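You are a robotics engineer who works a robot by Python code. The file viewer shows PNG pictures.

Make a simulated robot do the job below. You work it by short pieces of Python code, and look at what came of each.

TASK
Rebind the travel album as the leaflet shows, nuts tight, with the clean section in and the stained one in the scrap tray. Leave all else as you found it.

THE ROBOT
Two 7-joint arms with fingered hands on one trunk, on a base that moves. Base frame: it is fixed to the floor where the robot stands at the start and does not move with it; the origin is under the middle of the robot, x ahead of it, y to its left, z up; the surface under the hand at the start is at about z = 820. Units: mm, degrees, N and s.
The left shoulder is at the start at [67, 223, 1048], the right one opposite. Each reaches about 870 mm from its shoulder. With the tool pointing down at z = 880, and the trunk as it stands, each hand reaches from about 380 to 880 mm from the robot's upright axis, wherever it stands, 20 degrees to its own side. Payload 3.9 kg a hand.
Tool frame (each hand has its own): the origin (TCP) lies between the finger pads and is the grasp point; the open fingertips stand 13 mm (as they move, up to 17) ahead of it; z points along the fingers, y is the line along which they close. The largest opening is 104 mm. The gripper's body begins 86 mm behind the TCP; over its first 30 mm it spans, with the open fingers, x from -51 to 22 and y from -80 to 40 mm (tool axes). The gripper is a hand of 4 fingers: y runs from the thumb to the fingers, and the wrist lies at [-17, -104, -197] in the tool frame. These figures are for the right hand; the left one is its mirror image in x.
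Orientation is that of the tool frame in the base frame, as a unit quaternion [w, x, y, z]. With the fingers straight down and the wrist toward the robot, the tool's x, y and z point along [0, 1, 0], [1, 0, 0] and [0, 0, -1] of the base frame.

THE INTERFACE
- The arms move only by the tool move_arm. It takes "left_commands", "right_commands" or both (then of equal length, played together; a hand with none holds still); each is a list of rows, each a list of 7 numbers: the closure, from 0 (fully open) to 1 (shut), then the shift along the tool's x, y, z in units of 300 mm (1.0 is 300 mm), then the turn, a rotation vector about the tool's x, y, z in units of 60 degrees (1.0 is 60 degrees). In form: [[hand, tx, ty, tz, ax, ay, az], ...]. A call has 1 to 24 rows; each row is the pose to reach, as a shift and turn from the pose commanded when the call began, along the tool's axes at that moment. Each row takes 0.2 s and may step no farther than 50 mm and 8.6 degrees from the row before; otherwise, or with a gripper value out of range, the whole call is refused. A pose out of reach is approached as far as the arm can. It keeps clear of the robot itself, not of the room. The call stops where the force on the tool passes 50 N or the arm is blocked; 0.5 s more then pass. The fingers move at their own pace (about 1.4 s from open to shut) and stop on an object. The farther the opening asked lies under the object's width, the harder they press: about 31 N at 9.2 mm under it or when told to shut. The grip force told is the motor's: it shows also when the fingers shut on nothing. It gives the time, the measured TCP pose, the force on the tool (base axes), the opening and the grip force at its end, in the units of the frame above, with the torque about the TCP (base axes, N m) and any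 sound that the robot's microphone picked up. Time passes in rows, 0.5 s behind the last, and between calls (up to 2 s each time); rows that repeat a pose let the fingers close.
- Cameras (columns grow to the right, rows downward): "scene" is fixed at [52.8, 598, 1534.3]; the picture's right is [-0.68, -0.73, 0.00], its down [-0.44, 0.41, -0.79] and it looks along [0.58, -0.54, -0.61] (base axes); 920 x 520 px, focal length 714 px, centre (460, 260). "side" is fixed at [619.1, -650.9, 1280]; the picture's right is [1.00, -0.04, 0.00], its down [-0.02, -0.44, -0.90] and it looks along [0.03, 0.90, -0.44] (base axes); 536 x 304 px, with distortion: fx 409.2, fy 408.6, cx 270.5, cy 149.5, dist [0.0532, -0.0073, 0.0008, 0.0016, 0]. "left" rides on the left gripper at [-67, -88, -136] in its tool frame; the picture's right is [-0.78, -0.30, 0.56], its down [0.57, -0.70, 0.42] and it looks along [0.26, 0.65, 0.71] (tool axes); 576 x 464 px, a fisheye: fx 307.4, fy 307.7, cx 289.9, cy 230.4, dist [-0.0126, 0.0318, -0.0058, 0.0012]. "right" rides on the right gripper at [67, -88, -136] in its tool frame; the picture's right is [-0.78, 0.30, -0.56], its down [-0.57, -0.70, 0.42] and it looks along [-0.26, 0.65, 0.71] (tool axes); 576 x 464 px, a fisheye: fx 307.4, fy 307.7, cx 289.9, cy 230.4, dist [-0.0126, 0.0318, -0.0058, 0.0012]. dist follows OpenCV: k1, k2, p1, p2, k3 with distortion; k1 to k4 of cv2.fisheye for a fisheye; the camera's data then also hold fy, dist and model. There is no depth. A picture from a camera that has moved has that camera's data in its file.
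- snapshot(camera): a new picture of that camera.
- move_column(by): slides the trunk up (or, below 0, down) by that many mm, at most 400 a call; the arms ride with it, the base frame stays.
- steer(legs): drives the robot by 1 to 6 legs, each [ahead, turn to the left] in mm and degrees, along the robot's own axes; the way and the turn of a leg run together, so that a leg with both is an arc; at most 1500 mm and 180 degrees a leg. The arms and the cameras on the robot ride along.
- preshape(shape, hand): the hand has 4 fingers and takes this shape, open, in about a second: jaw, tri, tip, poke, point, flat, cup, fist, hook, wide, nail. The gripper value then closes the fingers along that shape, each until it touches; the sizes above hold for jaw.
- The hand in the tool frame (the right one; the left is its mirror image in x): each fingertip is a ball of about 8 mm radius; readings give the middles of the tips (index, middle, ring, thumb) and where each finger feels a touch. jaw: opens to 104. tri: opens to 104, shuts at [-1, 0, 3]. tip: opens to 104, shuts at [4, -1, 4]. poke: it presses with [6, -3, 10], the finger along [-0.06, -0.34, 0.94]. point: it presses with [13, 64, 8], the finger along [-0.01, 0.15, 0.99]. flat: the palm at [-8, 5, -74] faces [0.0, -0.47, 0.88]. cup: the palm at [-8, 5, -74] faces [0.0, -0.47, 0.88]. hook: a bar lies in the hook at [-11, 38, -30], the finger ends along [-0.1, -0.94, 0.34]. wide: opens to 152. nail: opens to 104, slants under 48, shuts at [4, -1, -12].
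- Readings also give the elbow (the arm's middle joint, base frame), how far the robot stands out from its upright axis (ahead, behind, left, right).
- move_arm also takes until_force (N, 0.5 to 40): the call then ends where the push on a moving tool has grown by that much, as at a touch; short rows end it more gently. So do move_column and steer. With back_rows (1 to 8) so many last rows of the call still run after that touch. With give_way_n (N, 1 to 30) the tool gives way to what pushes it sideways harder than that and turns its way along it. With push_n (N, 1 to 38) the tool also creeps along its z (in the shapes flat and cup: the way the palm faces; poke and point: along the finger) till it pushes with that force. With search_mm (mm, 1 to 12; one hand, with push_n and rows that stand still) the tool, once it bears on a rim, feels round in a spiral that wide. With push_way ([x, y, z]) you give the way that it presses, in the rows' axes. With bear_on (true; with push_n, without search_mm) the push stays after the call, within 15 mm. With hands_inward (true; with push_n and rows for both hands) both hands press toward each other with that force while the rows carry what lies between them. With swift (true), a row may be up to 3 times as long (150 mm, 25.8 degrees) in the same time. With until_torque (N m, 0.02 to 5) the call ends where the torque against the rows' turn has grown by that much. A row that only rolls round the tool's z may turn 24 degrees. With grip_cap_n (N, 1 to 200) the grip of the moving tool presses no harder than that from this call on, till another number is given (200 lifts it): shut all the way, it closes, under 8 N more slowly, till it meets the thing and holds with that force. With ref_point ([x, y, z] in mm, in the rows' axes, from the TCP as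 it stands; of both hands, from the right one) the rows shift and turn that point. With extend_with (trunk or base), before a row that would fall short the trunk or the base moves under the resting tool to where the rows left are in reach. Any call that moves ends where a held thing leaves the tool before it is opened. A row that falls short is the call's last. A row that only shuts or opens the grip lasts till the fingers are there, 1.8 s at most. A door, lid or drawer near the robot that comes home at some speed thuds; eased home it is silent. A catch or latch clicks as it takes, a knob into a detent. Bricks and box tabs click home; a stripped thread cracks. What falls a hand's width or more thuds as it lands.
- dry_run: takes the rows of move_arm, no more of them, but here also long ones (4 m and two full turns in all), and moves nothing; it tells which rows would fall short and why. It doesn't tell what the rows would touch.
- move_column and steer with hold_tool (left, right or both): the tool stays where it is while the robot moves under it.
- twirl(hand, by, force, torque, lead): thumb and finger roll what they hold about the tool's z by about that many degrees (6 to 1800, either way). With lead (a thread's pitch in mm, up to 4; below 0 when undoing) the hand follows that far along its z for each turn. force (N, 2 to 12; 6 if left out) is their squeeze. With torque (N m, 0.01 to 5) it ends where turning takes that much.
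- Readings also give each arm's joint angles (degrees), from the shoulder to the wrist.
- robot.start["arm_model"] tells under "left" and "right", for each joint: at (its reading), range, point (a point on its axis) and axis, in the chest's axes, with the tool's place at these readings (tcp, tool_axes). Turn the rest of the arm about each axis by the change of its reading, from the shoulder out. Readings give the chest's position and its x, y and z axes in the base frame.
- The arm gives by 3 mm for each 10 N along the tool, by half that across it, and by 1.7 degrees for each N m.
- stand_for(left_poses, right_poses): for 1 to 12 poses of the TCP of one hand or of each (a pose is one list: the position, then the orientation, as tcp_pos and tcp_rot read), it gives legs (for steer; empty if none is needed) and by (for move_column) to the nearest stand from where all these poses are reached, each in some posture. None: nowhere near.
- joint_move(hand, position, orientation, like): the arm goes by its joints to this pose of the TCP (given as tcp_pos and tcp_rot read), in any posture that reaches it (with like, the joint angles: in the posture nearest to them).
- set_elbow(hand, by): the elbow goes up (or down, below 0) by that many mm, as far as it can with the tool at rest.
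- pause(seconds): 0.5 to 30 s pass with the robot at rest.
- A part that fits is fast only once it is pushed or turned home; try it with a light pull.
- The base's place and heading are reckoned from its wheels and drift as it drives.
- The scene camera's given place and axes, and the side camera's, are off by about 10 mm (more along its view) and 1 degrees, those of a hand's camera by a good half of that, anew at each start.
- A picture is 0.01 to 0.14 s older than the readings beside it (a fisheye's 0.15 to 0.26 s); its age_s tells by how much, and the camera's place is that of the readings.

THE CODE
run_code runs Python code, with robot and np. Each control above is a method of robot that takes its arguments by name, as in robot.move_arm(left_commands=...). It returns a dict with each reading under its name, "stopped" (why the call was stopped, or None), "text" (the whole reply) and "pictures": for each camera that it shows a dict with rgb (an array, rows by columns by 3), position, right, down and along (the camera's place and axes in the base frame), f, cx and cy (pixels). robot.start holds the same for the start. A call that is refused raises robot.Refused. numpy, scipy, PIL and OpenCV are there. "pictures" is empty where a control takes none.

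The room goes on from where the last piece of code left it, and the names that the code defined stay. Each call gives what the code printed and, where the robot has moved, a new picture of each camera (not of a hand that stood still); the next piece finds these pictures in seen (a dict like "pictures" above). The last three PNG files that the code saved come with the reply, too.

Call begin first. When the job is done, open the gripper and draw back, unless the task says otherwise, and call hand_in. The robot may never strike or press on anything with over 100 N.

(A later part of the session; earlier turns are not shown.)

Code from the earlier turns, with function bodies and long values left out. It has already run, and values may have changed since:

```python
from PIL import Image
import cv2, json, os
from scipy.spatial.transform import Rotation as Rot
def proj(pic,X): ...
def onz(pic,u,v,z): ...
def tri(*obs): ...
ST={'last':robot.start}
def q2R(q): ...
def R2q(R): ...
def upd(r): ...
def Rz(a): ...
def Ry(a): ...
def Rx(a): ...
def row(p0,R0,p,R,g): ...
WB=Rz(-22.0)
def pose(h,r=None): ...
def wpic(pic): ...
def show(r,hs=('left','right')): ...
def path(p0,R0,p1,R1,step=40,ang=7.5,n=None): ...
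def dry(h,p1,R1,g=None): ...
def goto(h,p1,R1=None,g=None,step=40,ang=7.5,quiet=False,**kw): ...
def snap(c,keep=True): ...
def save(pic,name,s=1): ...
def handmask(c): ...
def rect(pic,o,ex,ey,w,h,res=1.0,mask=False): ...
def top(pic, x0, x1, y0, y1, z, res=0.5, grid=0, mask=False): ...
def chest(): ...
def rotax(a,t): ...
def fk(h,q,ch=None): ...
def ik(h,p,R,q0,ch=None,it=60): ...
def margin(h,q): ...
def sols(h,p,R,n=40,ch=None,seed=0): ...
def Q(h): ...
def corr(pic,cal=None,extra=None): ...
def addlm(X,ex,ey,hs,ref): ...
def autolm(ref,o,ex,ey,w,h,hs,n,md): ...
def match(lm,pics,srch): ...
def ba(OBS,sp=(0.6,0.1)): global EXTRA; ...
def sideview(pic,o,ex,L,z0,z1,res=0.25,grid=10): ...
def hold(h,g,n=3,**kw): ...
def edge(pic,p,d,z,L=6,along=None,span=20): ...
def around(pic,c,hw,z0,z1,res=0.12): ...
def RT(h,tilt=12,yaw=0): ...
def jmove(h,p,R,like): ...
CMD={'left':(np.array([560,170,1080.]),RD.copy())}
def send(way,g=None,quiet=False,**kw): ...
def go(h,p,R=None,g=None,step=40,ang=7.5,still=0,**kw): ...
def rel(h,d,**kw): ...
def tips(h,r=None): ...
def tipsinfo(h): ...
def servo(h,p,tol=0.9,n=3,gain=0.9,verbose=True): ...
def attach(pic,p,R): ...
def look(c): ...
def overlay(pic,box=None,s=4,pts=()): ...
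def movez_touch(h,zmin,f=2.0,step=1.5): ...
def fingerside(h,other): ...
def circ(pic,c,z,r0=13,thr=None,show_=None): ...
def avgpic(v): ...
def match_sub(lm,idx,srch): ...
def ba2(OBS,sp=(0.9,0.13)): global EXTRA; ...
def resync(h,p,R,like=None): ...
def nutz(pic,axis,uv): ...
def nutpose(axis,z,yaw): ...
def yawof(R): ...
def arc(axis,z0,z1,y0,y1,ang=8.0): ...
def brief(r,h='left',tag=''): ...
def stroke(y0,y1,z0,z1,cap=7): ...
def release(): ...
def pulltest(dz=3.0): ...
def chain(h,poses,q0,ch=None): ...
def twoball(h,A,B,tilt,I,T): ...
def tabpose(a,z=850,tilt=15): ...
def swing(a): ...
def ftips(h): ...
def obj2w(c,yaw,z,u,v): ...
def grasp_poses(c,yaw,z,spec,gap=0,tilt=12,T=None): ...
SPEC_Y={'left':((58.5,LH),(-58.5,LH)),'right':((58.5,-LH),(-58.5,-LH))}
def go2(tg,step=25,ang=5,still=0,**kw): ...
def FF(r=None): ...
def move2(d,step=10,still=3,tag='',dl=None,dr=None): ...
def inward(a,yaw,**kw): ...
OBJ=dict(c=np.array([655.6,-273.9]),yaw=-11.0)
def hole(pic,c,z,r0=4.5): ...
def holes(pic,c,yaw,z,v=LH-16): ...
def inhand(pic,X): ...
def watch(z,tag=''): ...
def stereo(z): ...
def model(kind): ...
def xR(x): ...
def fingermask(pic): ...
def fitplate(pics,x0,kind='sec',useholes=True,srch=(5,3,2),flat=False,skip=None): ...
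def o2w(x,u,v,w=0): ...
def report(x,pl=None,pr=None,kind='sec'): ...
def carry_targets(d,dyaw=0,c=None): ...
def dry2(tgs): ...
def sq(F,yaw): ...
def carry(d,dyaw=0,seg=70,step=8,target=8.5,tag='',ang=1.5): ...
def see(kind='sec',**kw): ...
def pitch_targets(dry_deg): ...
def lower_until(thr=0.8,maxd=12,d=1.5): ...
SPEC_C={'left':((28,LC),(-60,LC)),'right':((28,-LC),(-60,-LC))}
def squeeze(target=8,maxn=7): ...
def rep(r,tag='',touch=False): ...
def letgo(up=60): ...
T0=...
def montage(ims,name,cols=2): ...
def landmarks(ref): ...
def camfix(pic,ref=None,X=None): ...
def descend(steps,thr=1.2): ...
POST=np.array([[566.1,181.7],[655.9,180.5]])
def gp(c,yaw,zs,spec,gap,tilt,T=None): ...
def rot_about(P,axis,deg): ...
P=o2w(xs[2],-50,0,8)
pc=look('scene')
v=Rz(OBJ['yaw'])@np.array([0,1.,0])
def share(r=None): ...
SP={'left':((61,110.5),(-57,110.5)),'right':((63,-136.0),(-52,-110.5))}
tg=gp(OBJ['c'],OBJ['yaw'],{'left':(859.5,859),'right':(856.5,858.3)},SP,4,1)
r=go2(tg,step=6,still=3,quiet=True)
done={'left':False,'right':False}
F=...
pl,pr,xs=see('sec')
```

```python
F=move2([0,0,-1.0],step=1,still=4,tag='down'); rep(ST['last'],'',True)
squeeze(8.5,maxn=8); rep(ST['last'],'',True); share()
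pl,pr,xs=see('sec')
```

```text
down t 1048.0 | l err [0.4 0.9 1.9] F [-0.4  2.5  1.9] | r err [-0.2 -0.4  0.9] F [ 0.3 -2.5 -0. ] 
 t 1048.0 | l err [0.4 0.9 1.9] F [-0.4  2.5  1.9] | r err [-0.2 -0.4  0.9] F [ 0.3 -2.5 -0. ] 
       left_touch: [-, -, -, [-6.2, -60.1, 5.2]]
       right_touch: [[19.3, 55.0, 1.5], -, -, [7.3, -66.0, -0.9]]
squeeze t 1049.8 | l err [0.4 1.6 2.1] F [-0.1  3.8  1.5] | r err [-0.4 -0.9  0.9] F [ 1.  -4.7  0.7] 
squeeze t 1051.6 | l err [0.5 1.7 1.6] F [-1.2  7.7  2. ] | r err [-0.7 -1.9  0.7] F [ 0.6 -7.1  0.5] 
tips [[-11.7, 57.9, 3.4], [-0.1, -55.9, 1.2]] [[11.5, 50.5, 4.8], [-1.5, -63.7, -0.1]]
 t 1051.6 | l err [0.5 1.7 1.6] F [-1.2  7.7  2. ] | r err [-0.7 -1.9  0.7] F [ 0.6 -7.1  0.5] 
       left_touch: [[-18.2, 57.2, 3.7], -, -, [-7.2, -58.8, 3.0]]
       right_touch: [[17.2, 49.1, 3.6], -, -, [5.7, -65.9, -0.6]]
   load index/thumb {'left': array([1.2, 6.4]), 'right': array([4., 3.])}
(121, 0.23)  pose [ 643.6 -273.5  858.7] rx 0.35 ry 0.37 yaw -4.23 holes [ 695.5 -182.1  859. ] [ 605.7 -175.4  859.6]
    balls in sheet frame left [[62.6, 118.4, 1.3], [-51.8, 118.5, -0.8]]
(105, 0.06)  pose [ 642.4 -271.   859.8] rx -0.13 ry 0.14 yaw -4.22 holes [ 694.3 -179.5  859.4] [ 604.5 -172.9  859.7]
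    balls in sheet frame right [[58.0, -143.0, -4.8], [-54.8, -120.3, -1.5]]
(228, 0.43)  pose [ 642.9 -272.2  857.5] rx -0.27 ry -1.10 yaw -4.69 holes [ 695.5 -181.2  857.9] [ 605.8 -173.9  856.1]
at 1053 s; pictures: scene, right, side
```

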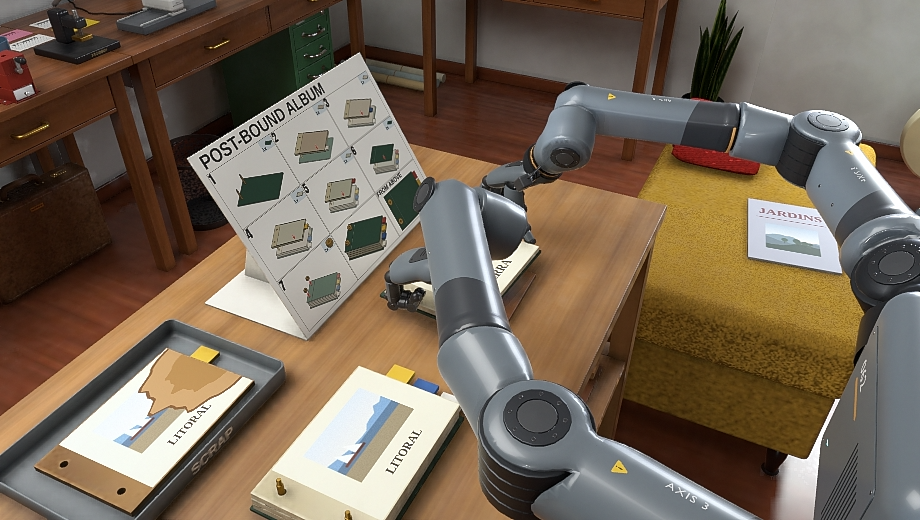

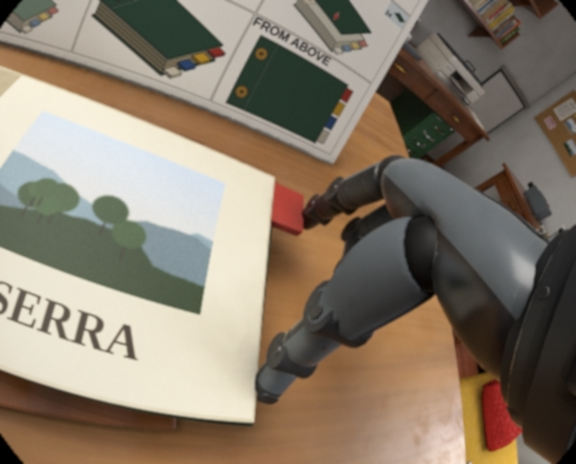

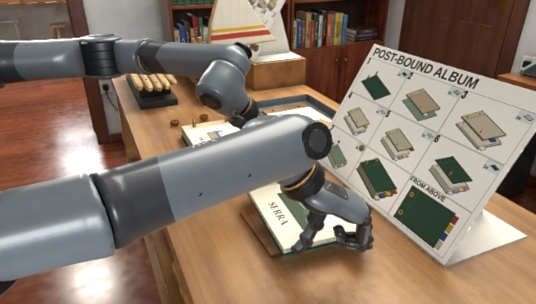

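```python
OBJ.update(c=np.array([643.2,-272.3]),yaw=-4.2,z=859); uu=Rz(OBJ['yaw'])@np.array([1.,0,0]); v=Rz(OBJ['yaw'])@np.array([0,1.,0])
F=move2([0,0,0],dl=[0,0,2.8],dr=[0,0,1.8],step=1.5,tag='up'); share()
ok=carry(-10*uu+6*v,step=3,target=8); share()
if ok: ok=carry(-22*uu,step=4,target=8); share()
pl,pr,xs=see('sec')
pc=look('scene'); ps=look('side')
Image.fromarray(cv2.resize(ps['rgb'][160:290,220:400],None,fx=5,fy=5,interpolation=cv2.INTER_CUBIC)).save('m.png')
```

```text
up t 1056.1 | l err [ 0.6  2.9 -1.5] F [-0.8  8.2 -0.3] | r err [ 0.  -4.4 -1.7] F [ 1.1 -8.3 -1. ] 
   load index/thumb {'left': array([0.2, 8. ]), 'right': array([4.8, 3.4])}
 t 1057.9 | l err [0.9 4.2 0.6] F [-1.5  8.2 -1. ] | r err [ 0.4 -3.2 -0.8] F [ 1.7 -8.3 -0.1] 
   squeeze 8.1  weight 1.1
   load index/thumb {'left': array([1. , 7.1]), 'right': array([5.3, 2.9])}
 t 1060.2 | l err [ 0.2  1.7 -0.4] F [-0.9  8.2 -0. ] | r err [ 1.2 -3.  -1.2] F [ 0.9 -8.3 -0.5] 
   squeeze 8.2  weight 0.5
   load index/thumb {'left': array([1.1, 7.1]), 'right': array([4.7, 3.5])}
(125, 0.24)  pose [ 611.  -265.9  859.2] rx 0.33 ry 0.66 yaw -3.92 holes [ 662.4 -174.2  859.2] [ 572.6 -168.   860.3]
    balls in sheet frame left [[65.5, 117.3, 3.8], [-52.1, 117.5, -0.2]]
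(91, 0.03)  pose [ 611.6 -262.6  859.7] rx -0.11 ry 0.52 yaw -4.07 holes [ 663.2 -171.   859.2] [ 573.5 -164.6  860. ]
    balls in sheet frame right [[57.0, -143.1, -5.1], [-54.3, -119.6, -0.4]]
(221, 0.53)  pose [ 610.8 -264.6  856.5] rx 0.22 ry -1.72 yaw -3.99 holes [ 662.3 -173.   858.3] [ 572.5 -166.7  855.5]
at 1063 s; pictures: scene, right, left, side, m.png
```

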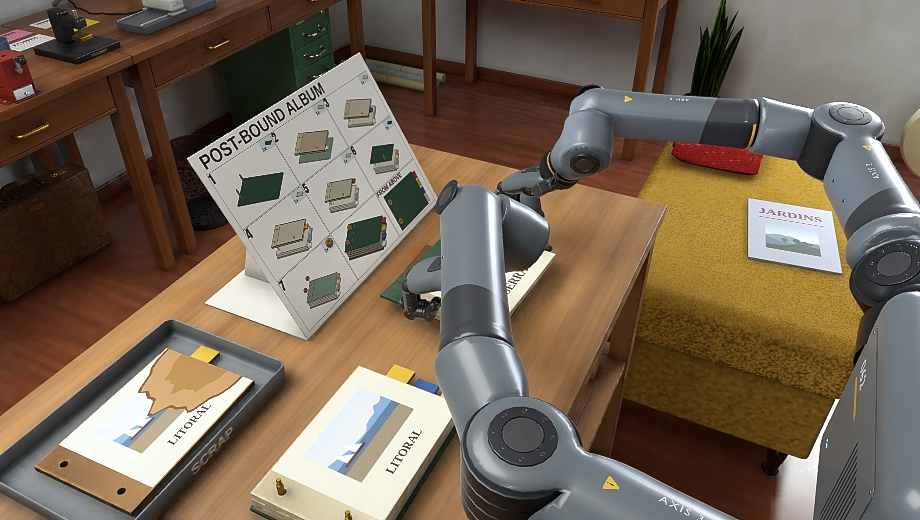

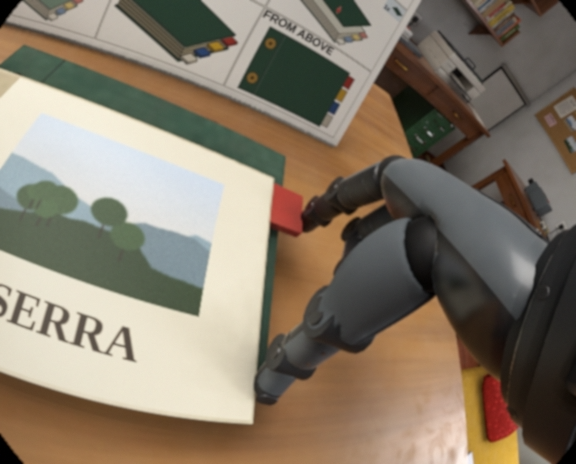

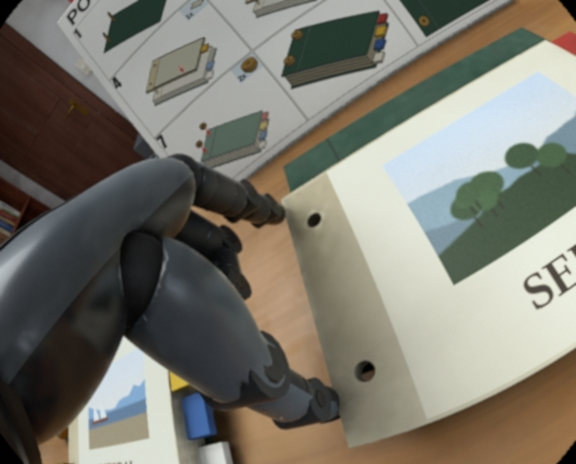

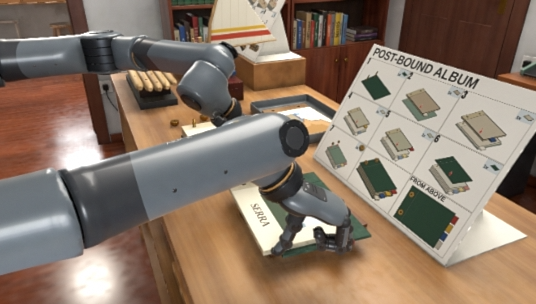

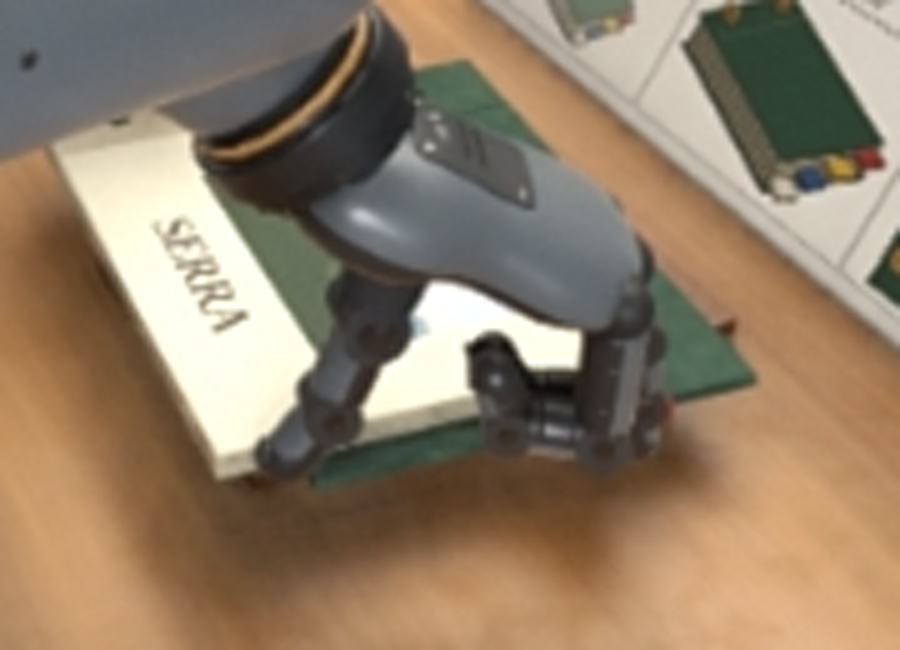

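```python
letgo(up=0.01)
OBJ.update(c=np.array([611.3,-264.3]),yaw=-4.0,z=859)
SP={'left':((59,110.5),(-59,110.5)),'right':((60,-136.0),(-55,-110.5))}
tg=gp(OBJ['c'],OBJ['yaw'],{'left':(856,855.3),'right':(855.7,855.3)},SP,5,1)
for h in('left','right'): resync(h,tg[h][0]+[0,0,3],tg[h][1])
r=go2(tg,step=3,still=3,quiet=True); rep(r,'',True)
pl,pr,xs=see('sec')
print(ST['last']['left_fingertips'][::3],ST['last']['right_fingertips'][::3])
```

```text
ease t 1066.8 | l err [-0.6  0.7 -0.8] F [-0.8  4.7 -0.5] | r err [ 1.3 -0.9 -0.7] F [ 1.  -5.  -0.5] 
ease t 1068.9 | l err [ 0.5 -1.  -0.2] F [-0.2  0.9 -0.4] | r err [-0.5  0.4 -1.1] F [ 0.3 -1.2  0.2] 
open t 1071.0 | l err [0.5 0.5 0.6] F [ 0.2  0.  -0.3] | r err [0.8 0.8 0. ] F [ 0.1 -0.2 -0.1] 
up t 1072.0 | l err [0.4 0.4 0.5] F [-0.  -0.3 -0.1] | r err [0.8 0.8 0. ] F [-0.2 -0.3 -0.3] 
t 1073.0 stopped: None
  left [ 619.8 -137.3  860.2] rv [-0.9 -1.1  1.8] F [0.3 0.2 1.5] T [-0.01, -0.04, 0.01] w 104.1 gf 0.1 J [  91   20  -69   66 -125   78 -111]
   err [-0.9 -1.1 -0.5]
t 1074.0 stopped: None
  right [ 604.7 -405.7  860.4] rv [  1.   -1.3 -22.3] F [-0.5  0.2  0. ] T [-0.0, 0.02, -0.02] w 95.1 gf 0.0 J [  53   92  -51   92 -107   59 -136]
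   err [ 0.2  0.5 -0.8]
 t 1075.2 | l err [-0.7 -0.7  0.1] F [0.2 0.2 0.1] | r err [-0.2 -0.6  1. ] F [-0.  -0.2 -0.2] 
(137, 0.31)  pose [ 611.8 -265.   858.5] rx 0.31 ry 0.31 yaw -4.07 holes [ 663.4 -173.5  858.7] [ 573.6 -167.1  859.2]
    balls in sheet frame left [[58.5, 122.9, -2.0], [-59.7, 122.9, -3.4]]
(93, 0.05)  pose [ 611.6 -263.1  860.2] rx -0.12 ry 0.23 yaw -4.25 holes [ 663.6 -171.7  859.8] [ 573.8 -165.   860.2]
    balls in sheet frame right [[59.8, -148.7, -4.4], [-53.8, -124.7, -4.8]]
(228, 0.31)  pose [ 611.5 -264.5  857.9] rx 0.14 ry -0.43 yaw -4.31 holes [ 663.5 -173.2  858.4] [ 573.8 -166.4  857.7]
[[-11.9, 57.7, 3.1], [0.3, -59.9, 1.2]] [[12.4, 54.9, 3.8], [-0.1, -60.5, 1.7]]
at 1077 s; pictures: scene, right, left, side
```

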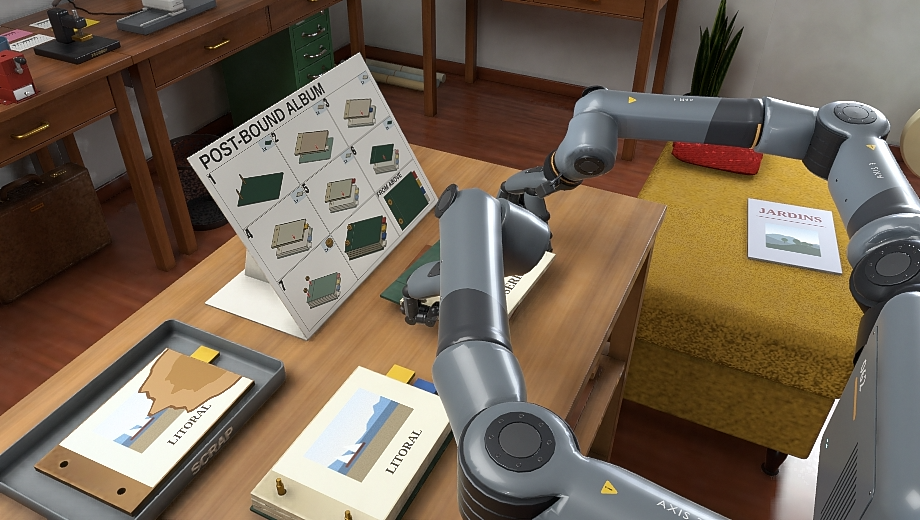

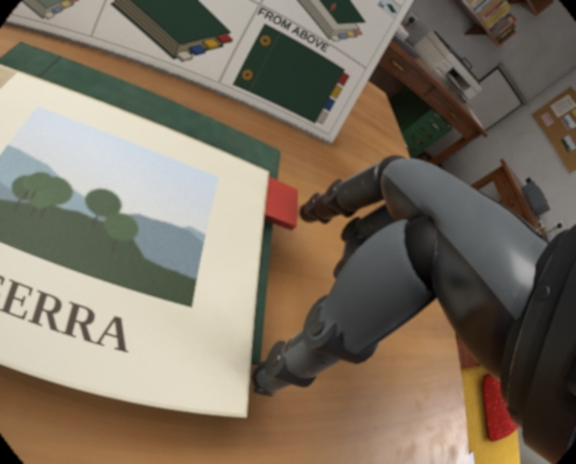

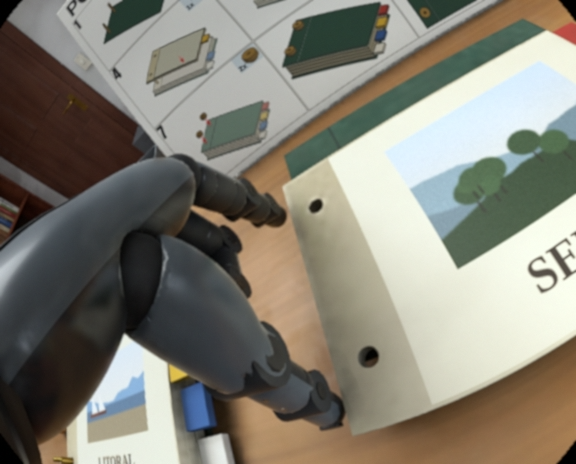

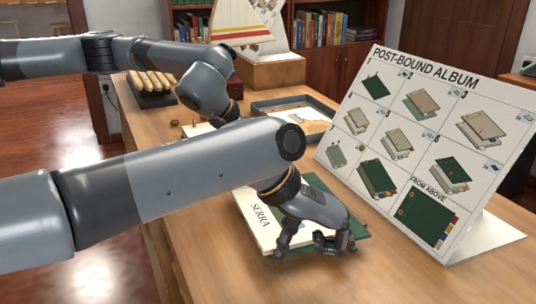

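```python
OBJ.update(c=np.array([611.6,-264.2]),yaw=-4.15,z=859); uu=Rz(OBJ['yaw'])@np.array([1.,0,0]); v=Rz(OBJ['yaw'])@np.array([0,1.,0])
move2([0,0,0],dl=-2.5*v+[0,0,-1.5],dr=2.5*v-3*uu+[0,0,0.3],step=2,tag='in')
inward(3,OBJ['yaw'],tag='in')
squeeze(8.5,maxn=8); rep(ST['last'],'',True); share()
ok=carry([0,0,12],step=3,target=8.5); share()
OBJ['z']=869
pl,pr,xs=see('sec')
```

```text
in t 1079.8 | l err [-0.  -0.   0.6] F [0.2 0.2 0.2] | r err [ 1.4  0.1 -0.4] F [-0.1 -0.1  0.3] 
in t 1082.1 | l err [ 2.2  0.4 -0.8] F [-0.3  2.7  0.2] | r err [ 0.8 -0.3  0.4] F [ 0.2 -2.7  0.1] 
squeeze t 1083.9 | l err [ 2.7  1.9 -1.1] F [ 1.   4.6 -1. ] | r err [ 0.8 -1.6  0. ] F [-0.6 -4.8  0.3] 
squeeze t 1085.8 | l err [ 2.5  3.4 -0.9] F [ 0.8  7.  -0.3] | r err [ 0.3 -3.5 -0.1] F [-0.5 -7.5  0.6] 
squeeze t 1087.6 | l err [2.3 3.3 0.9] F [ 0.2 10.3 -0.7] | r err [ 0.2 -4.5 -0.1] F [-0.7 -9.6  0.4] 
tips [[-11.0, 49.8, 4.1], [1.6, -62.9, -1.0]] [[11.2, 48.6, 5.5], [-0.4, -58.6, 1.3]]
 t 1087.6 | l err [2.3 3.3 0.9] F [ 0.2 10.3 -0.7] | r err [ 0.2 -4.5 -0.1] F [-0.7 -9.6  0.4] 
       left_touch: [[-17.8, 48.6, 0.5], -, -, [-6.2, -62.2, -3.2]]
       right_touch: [[17.3, 46.7, 1.8], -, -, [7.0, -62.0, -1.0]]
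   load index/thumb {'left': array([3.8, 6.5]), 'right': array([3.8, 5.9])}
 t 1089.8 | l err [ 1.   4.6 -1.5] F [ 1.4 10.  -1. ] | r err [-0.1 -4.8  0.2] F [-1.  -9.9 -0.8] 
   squeeze 10.0  weight 1.8
   load index/thumb {'left': array([4.1, 6. ]), 'right': array([2.6, 7.3])}
(83, 0.1)  pose [ 611.4 -264.9  868.1] rx 0.06 ry -0.23 yaw -3.18 holes [ 661.6 -172.5  868.4] [ 571.7 -167.5  868. ]
    balls in sheet frame left [[52.6, 117.3, -4.4], [-60.5, 118.8, -1.6]]
(103, 0.13)  pose [ 612.4 -263.5  870.5] rx -0.30 ry 0.16 yaw -3.47 holes [ 663.1 -171.4  869.9] [ 573.3 -166.   870.2]
    balls in sheet frame right [[49.8, -144.2, -5.4], [-54.1, -119.9, -4.0]]
(189, 0.34)  pose [ 611.6 -265.1  868.2] rx 0.16 ry -0.22 yaw -3.04 holes [ 661.6 -172.7  868.6] [ 571.7 -167.9  868.3]
at 1091 s; pictures: scene, right, left, side
```

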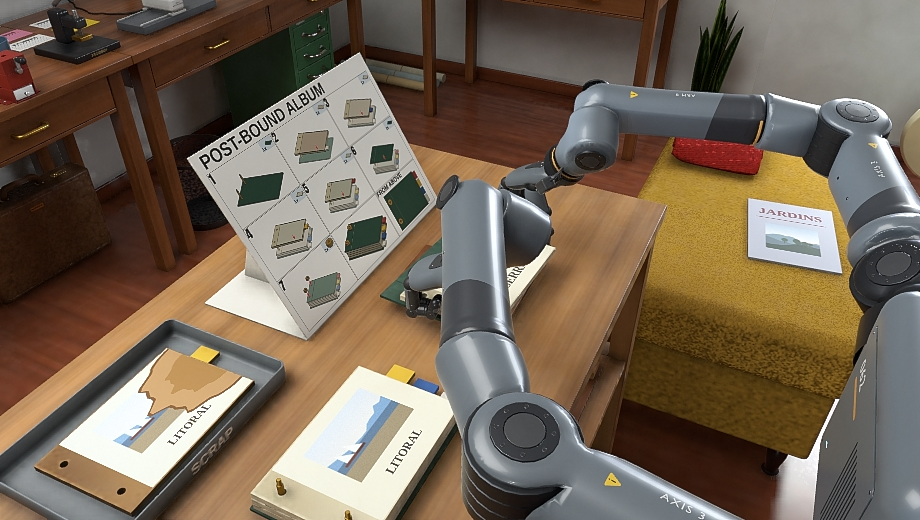

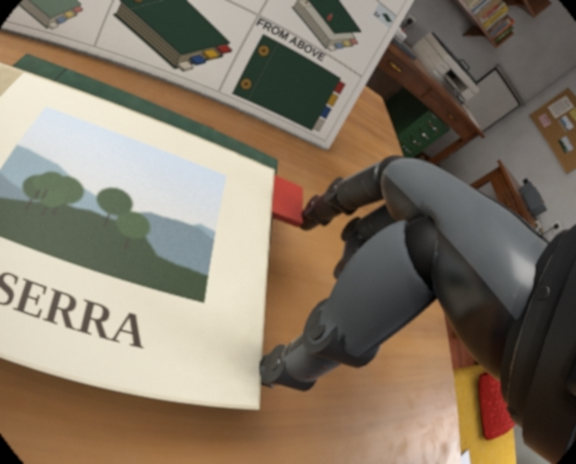

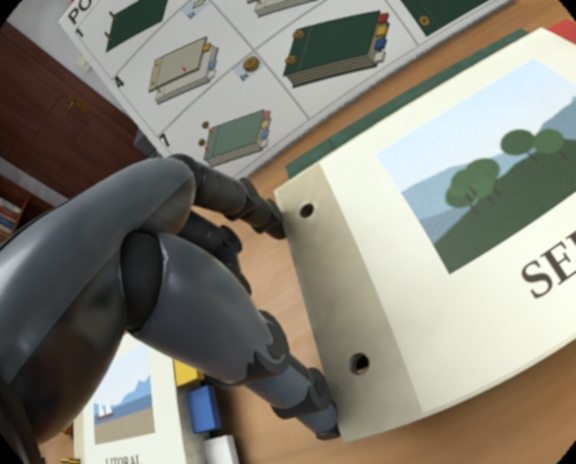

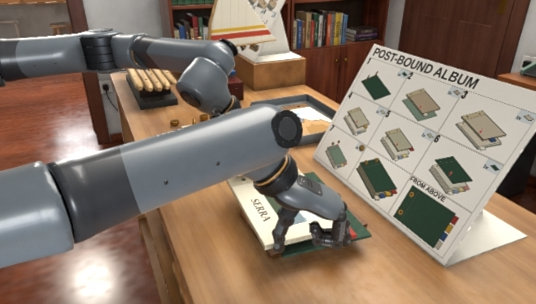

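```python
YAWP=np.degrees(np.arctan2(*(POST[1]-POST[0])[::-1])); CP=POST.mean(0)-(Rz(YAWP)@[0,95,0])[:2]; print(YAWP,CP)
def corr_from(x):
    hn,hf=o2w(x,-45,95),o2w(x,45,95)
    dyaw=YAWP-x[5]; c=np.array(OBJ['c']); m=(hn+hf)[:2]/2
    m2=c+(Rz(dyaw)@np.r_[m-c,0])[:2]; d=POST.mean(0)-m2
    print('   correction',np.round(d,2),'dyaw %.2f'%dyaw); return d,dyaw
OBJ.update(c=np.array([611.8,-264.4]),yaw=-3.25,z=869.)
ok=carry([0,0,21],step=10,target=9)
if ok: ok=carry(np.r_[CP-OBJ['c'],0],dyaw=YAWP-OBJ['yaw'],seg=120,step=14,target=9)
print(OBJ); share()
pl,pr,xs=see('sec')
plf=camfix(pl); x,q=fitplate([plf],xs[0],'sec'); print(q,end=''); report(x,plf); d,dy=corr_from(x)
```

```text
-0.7655995915227927 [609.7  86.1]
 t 1095.2 | l err [ 2.2  4.6 -1.7] F [ 1.2  9.9 -1. ] | r err [-0.2 -3.8 -1.6] F [-1.2 -9.7 -0.9] 
   squeeze 9.8  weight 1.9
   squeeze 10.7  weight 2.1
   adjust t 1100.0 | l err [ 0.6  3.5 -1.4] F [ 1.2  9.  -0.8] | r err [ 1.7 -1.8  0.2] F [-1.1 -9.4 -0.8] 
   squeeze 8.7  weight 2.0
 t 1106.4 | l err [1.  4.3 0.6] F [ 1.2  9.4 -1.1] | r err [ 1.6 -2.1 -1.7] F [-1.4 -9.7 -1.1] 
   squeeze 9.6  weight 2.2
{'c': array([609.7,  86.1]), 'yaw': np.float64(-0.7655995915227924), 'z': np.float64(890.0)}
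   load index/thumb {'left': array([5.6, 3.9]), 'right': array([2.6, 7.1])}
(90, 0.13)  pose [610.1  87.3 887.3] rx 0.56 ry 2.22 yaw -0.81 holes [656.4 181.6 886.5] [566.5 182.9 890. ]
    balls in sheet frame left [[52.5, 116.7, -1.3], [-60.9, 118.7, -0.5]]
(106, 0.13)  pose [610.7  88.5 888.5] rx 0.68 ry 2.99 yaw -0.71 holes [656.9 182.9 887.3] [567. 184. 892.]
    balls in sheet frame right [[47.7, -144.1, 1.4], [-53.4, -119.7, -2.9]]
(200, 0.37)  pose [610.4  87.4 886.8] rx 0.76 ry 1.94 yaw -0.50 holes [656.3 182.  886.6] [566.3 182.8 889.6]
   camfix n 9 no nut [ 0.3 -0.2  0.4 -0.  -0.   0. ] res 0.31
(91, 0.12)  pose [610.4  86.9 887.9] rx 0.60 ry 2.29 yaw -0.78 holes [656.7 181.3 887.1] [566.8 182.5 890.7]
    balls in sheet frame left [[52.5, 116.9, -1.5], [-60.9, 118.8, -0.9]]
   correction [-0.7 -0.8] dyaw 0.02
at 1108 s; pictures: scene, right, left, side
```

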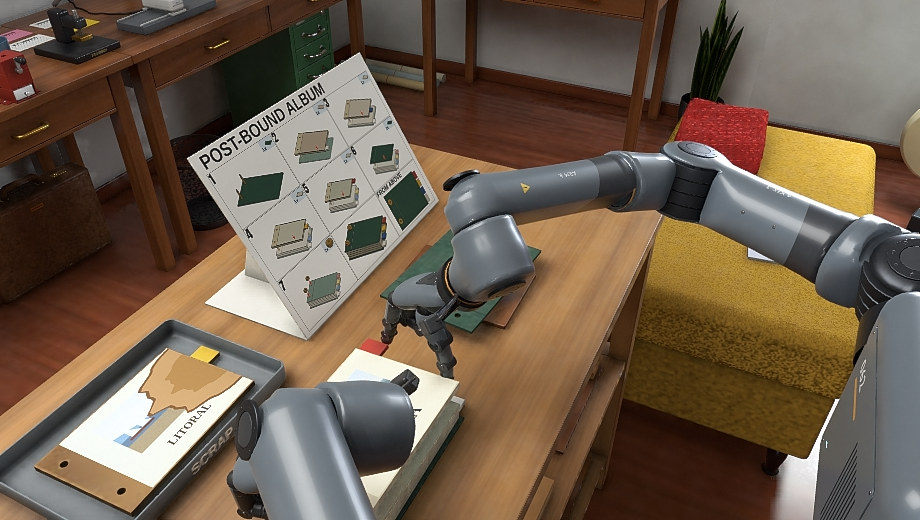

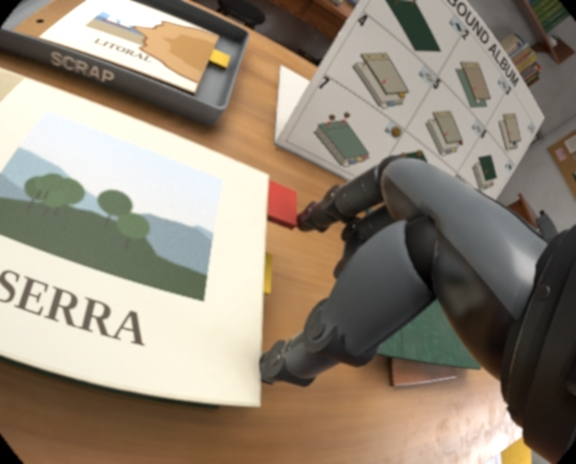

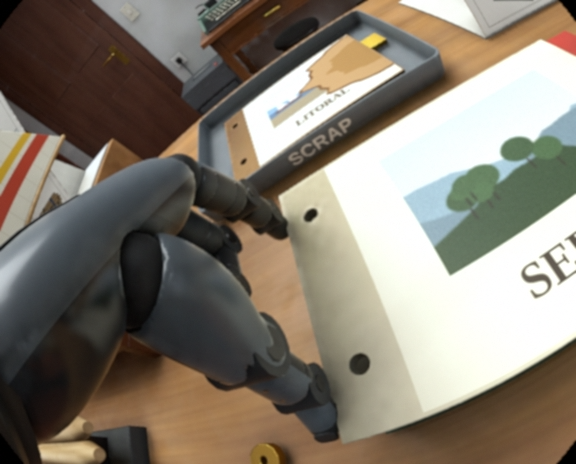

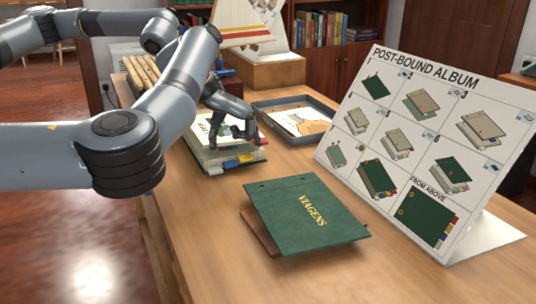

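```python
OBJ['z']=888.5
tg=rot_about(np.r_[OBJ['c'],884],[0,1,0],-1.8)
tg={h:(tg[h][0]+[-0.7,-0.8,-10],tg[h][1]) for h in tg}
r=go2(tg,step=3.5,ang=1,still=2,quiet=True); F=rep(r,'z 878.5'); OBJ['z']-=10
def descend(steps,thr=1.2,step=3.0):
    for d in steps:
        F=move2([0,0,-d],step=step,still=2,tag='z %.1f'%(OBJ['z']-d)); OBJ['z']-=d
        if F['left'][2]>thr or F['right'][2]>thr or ST['last']['stopped'] or abs(F['left'][1]+F['right'][1])>4 or abs(F['left'][0]+F['right'][0])>4: return False
    return True
if F['left'][2]<0.6:
    ok=descend([8,7,2,1.5,1.5,1.5],thr=0.6)
print(ok,OBJ)
pl=look('left')
Image.fromarray(cv2.resize(pl['rgb'][180:400,280:400],None,fx=4,fy=4,interpolation=cv2.INTER_CUBIC)).save('m.png')
```

```text
z 878.5 t 1111.3 | l err [ 1.2  4.9 -0.4] F [ 1.7  9.4 -0.9] | r err [-0.4 -2.  -1.7] F [-1.7 -9.  -0.7] 
z 870.5 t 1113.0 | l err [-0.2  4.8  0.6] F [ 2.   9.  -0.4] | r err [ 0.3 -1.7 -0.7] F [-1.8 -8.4 -1.4] 
z 863.5 t 1114.9 | l err [ 1.1  5.5 -0.6] F [ 1.6  8.1 -0.9] | r err [ 0.3 -0.6 -0.1] F [-1.2 -7.8 -1.2] 
z 861.5 t 1116.1 | l err [1.6 4.8 0.7] F [ 1.4  7.7 -0.9] | r err [-0.8 -1.6  0.3] F [-1.1 -7.2 -0.6] 
z 860.0 t 1117.5 | l err [ 1.3  4.6 -0.6] F [ 1.6  9.  -0.2] | r err [ 0.6 -1.2 -1.1] F [-1.3 -8.  -0.2] 
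z 858.5 t 1118.8 | l err [1.2 4.2 1.2] F [0.9 7.5 0.6] | r err [ 0.8 -1.2 -1.1] F [-1.  -6.8  0.4] 
z 857.0 t 1120.2 | l err [-0.3  4.   1.1] F [1.7 8.6 1.7] | r err [ 0.6 -1.   0.1] F [-1.  -8.   1.7] 
False {'c': array([609.7,  86.1]), 'yaw': np.float64(-0.7655995915227924), 'z': 857.0}
at 1121 s; pictures: scene, right, left, side, m.png
```

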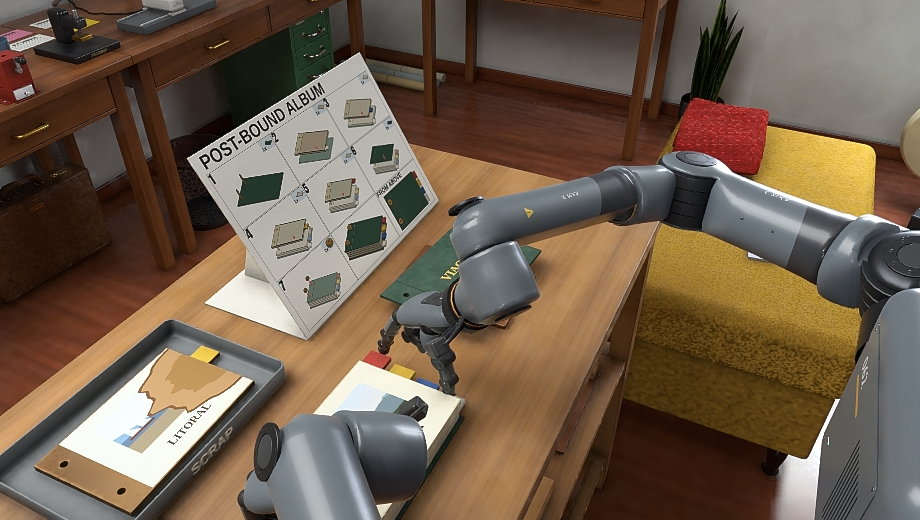

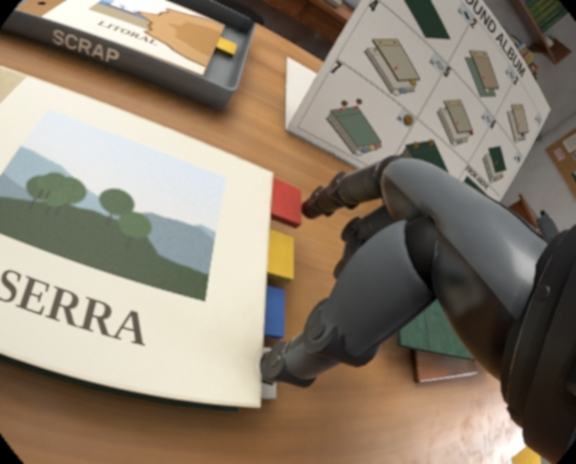

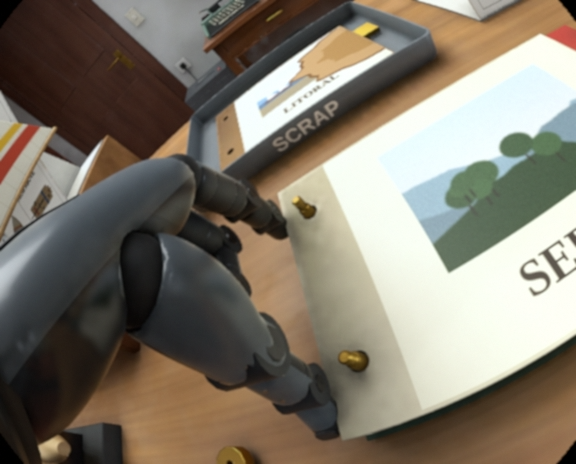

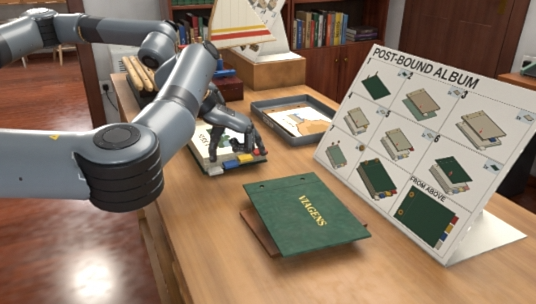

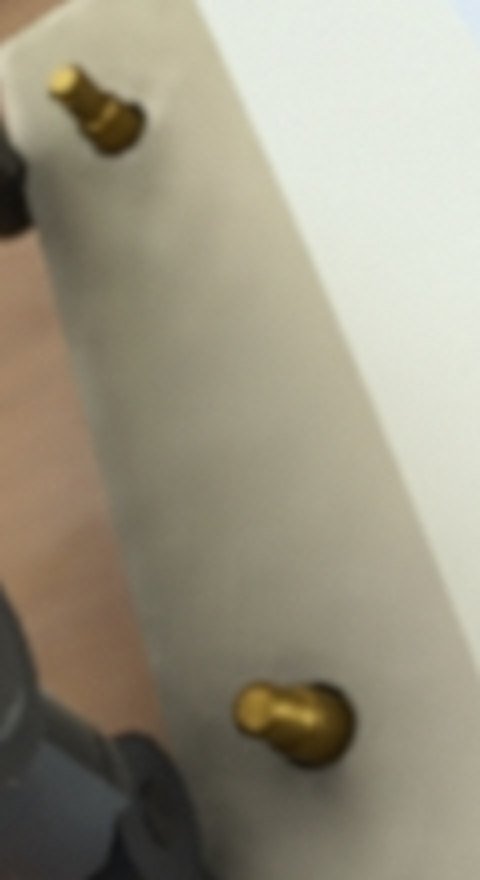

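```python
letgo(up=38)
OBJ.update(c=np.array([610.,86.5]),yaw=-0.7,z=860.5)
tgA=grasp_poses(np.array([610.,86.5]),-0.5,897,SPEC_Y,gap=3,tilt=7,T=T0)
resync('left',*tgA['left'])
tgA=grasp_poses(np.array([610.,86.5]),-0.5,905,SPEC_Y,gap=3,tilt=7,T=T0)
resync('right',*tgA['right'])
hold('left',0,3)
pl,pr,xs=see('sec',useholes=False)
plf=camfix(pl)
ims=[top(plf,554,580,169,195,874.3,res=0.06,grid=5),top(plf,644,670,169,195,874.3,res=0.06,grid=5)]
montage(ims,'m.png',2)
```

```text
ease t 1125.0 | l err [1.3 3.1 0.5] F [0.8 5.  1.1] | r err [-0.6  0.6  1.2] F [-0.5 -5.6  1.3] 
ease t 1127.2 | l err [-0.1 -0.4 -0.2] F [0.4 0.8 0. ] | r err [-1.4 -0.2 -0.7] F [ 0.1 -0.4  0.2] 
open t 1129.0 | l err [-0.5  0.5 -0.9] F [ 0.  -0.2 -0.2] | r err [ 0.6  1.1 -0.3] F [ 0.1  0.2 -0.1] 
up t 1131.5 | l err [ 1.2 -1.1 -0.1] F [0.  0.1 0.2] | r err [0.5 1.3 0. ] F [ 0.  -0.1  0.3] 
t 1132.5 stopped: None
  left [611.6 213.9 897.7] rv [-7.  -0.5  5.1] F [ 0.7 -0.6 -0.5] T [0.01, -0.0, 0.0] w 104.2 gf 0.1 J [  71   80  -62   99 -104   61 -132]
   err [ 0.3  0.3 -0.8]
t 1134.0 stopped: None
  right [608.3 -40.5 906.8] rv [ 7.1 -0.6 -6.2] F [ 0.1 -0.7  0.3] T [0.02, 0.01, -0.01] w 95.0 gf 0.2 J [  77   52  -56   94 -120   80 -115]
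   err [-0.8 -0.1  0.4]
(126, 0.11)  pose [609.   85.6 858.7] rx 0.26 ry -0.54 yaw -0.81 holes [655.3 179.9 859.6] [565.3 181.2 858.7]
    balls in sheet frame left [[59.7, 121.2, 37.1], [-58.9, 122.0, 38.2]]
(147, 0.19)  pose [608.8  87.  860.6] rx -0.04 ry 0.04 yaw -0.85 holes [655.2 181.3 860.5] [565.2 182.6 860.6]
    balls in sheet frame right [[62.1, -120.8, 44.5], [-57.5, -122.1, 44.4]]
(274, 0.27)  pose [609.   85.9 858.1] rx 0.29 ry -1.35 yaw -0.79 holes [655.3 180.2 859.6] [565.3 181.5 857.5]
   camfix n 22 nut [ 0.5  0.1  0.1  0.   0.  -0.1] res 0.06
at 1136 s; pictures: scene, right, left, side, m.png
```

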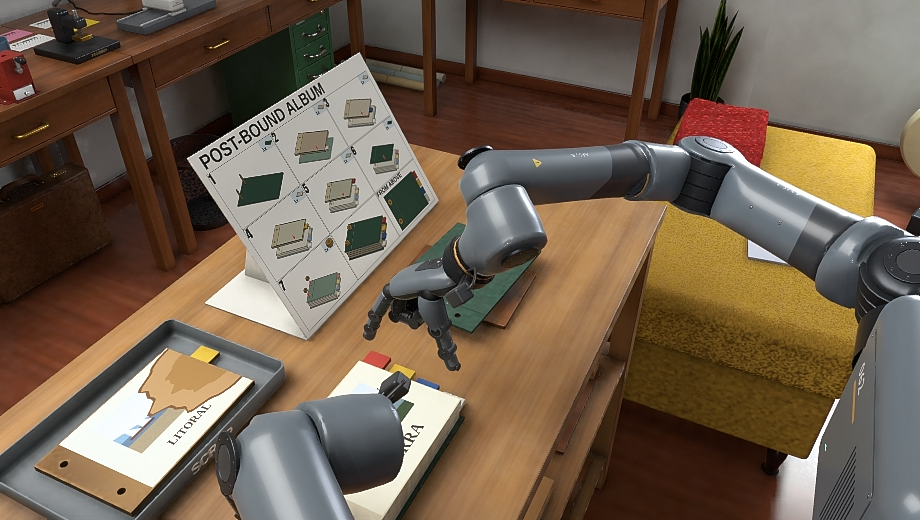

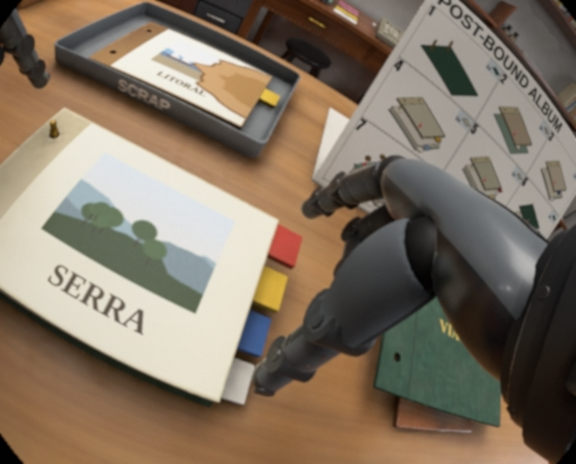

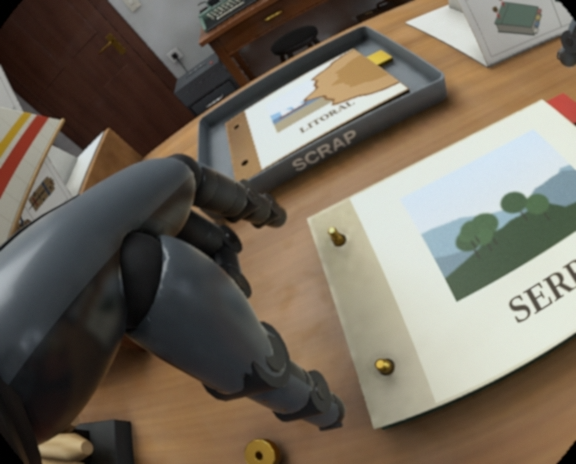

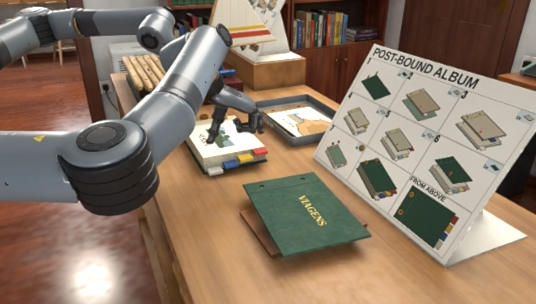

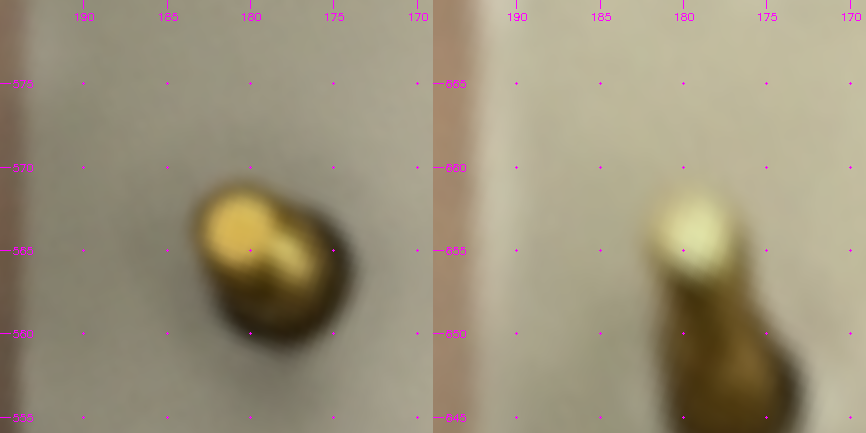

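```python
POST=np.array([[566.2,180.6],[656.1,179.3]]); PLB=plf
YAWP=np.degrees(np.arctan2(*(POST[1]-POST[0])[::-1])); CP=POST.mean(0)-(Rz(YAWP)@[0,95,0])[:2]; print(YAWP,CP)
r=send({h:[CMD[h]]*6 for h in CMD},g=0.3,quiet=True)
T3={h:ftips(h) for h in CMD}; print(T3)
tgA=grasp_poses(CP,YAWP,905,SPEC_C,gap=6,tilt=10,T=T3)
tgS=grasp_poses(np.array([647,-274.]),-5,905,SPEC_C,gap=6,tilt=10,T=T3)
tgS2=grasp_poses(np.array([647,-274.]),-5,845,SPEC_C,gap=0,tilt=10,T=T3)
dry2([tgA,tgS,tgS2])
r=go2(tgA,step=10,quiet=True)
r=go2(tgS,step=25,still=1)
r=go2(grasp_poses(np.array([647,-274.]),-5,866,SPEC_C,gap=6,tilt=10,T=T3),step=15,still=3)
OBJ.update(c=np.array([647,-274.]),yaw=-5,z=850)
pl,pr,xs=see('cov')
```

```text
-0.8284685460383744 [609.8  85. ]
{'left': (array([-11.9,  44.1,   4.6]), array([ -0.1, -44.7,   2.3])), 'right': (array([11.5, 42.8,  4.5]), array([  0. , -44.6,   3.3]))}
reach ok
t 1144.8 stopped: None
  left [ 642.3 -138.6  907. ] rv [-10.1  -0.2   2.8] F [ 0.1 -0.7  0.2] T [0.01, 0.01, 0.01] w 76.4 gf 0.1 J [  93   23  -67   64 -118   73 -112]
  right [ 619.7 -404.9  907.4] rv [ 10.1  -0.6 -12.7] F [ 0.4 -0.1 -0.4] T [-0.03, -0.01, 0.0] w 73.3 gf 0.1 J [  50   91  -44   83  -87   57 -158]
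   err left [ 0.1  1.  -0.3]
   err right [ 0.2  0.6 -0.4]
t 1146.0 stopped: None
  left [ 640.8 -140.1  868. ] rv [-10.1  -0.2   2.8] F [-0.6  0.4 -1.5] T [0.01, -0.01, -0.01] w 76.4 gf 0.0 J [  90   23  -69   64 -120   70 -110]
  right [ 619.2 -405.4  869. ] rv [ 10.1  -0.6 -12.7] F [-0.1 -0.4  0.1] T [-0.02, -0.0, 0.04] w 73.3 gf 0.1 J [  46   91  -45   84  -88   52 -157]
   err left [-1.4 -0.6 -0.3]
   err right [-0.3  0.1  0.2]
(167, 0.28)  pose [ 645.7 -275.   850.7] rx 0.26 ry 1.38 yaw -4.72 holes [ 698.4 -184.   850.1] [ 608.7 -176.6  852.2]
    balls in sheet frame left [[29.7, 126.9, 14.5], [-59.9, 127.4, 12.5]]
(158, 0.18)  pose [ 645.6 -274.3  851. ] rx 0.02 ry 0.61 yaw -4.96 holes [ 698.6 -183.5  850.5] [ 609.  -175.7  851.5]
    balls in sheet frame right [[28.7, -126.7, 15.1], [-59.5, -126.6, 14.3]]
(324, 0.36)  pose [ 645.7 -274.7  850.2] rx 0.25 ry 0.46 yaw -4.86 holes [ 698.6 -183.9  850.2] [ 608.9 -176.3  850.9]
at 1146 s; pictures: scene, right, left, side
```

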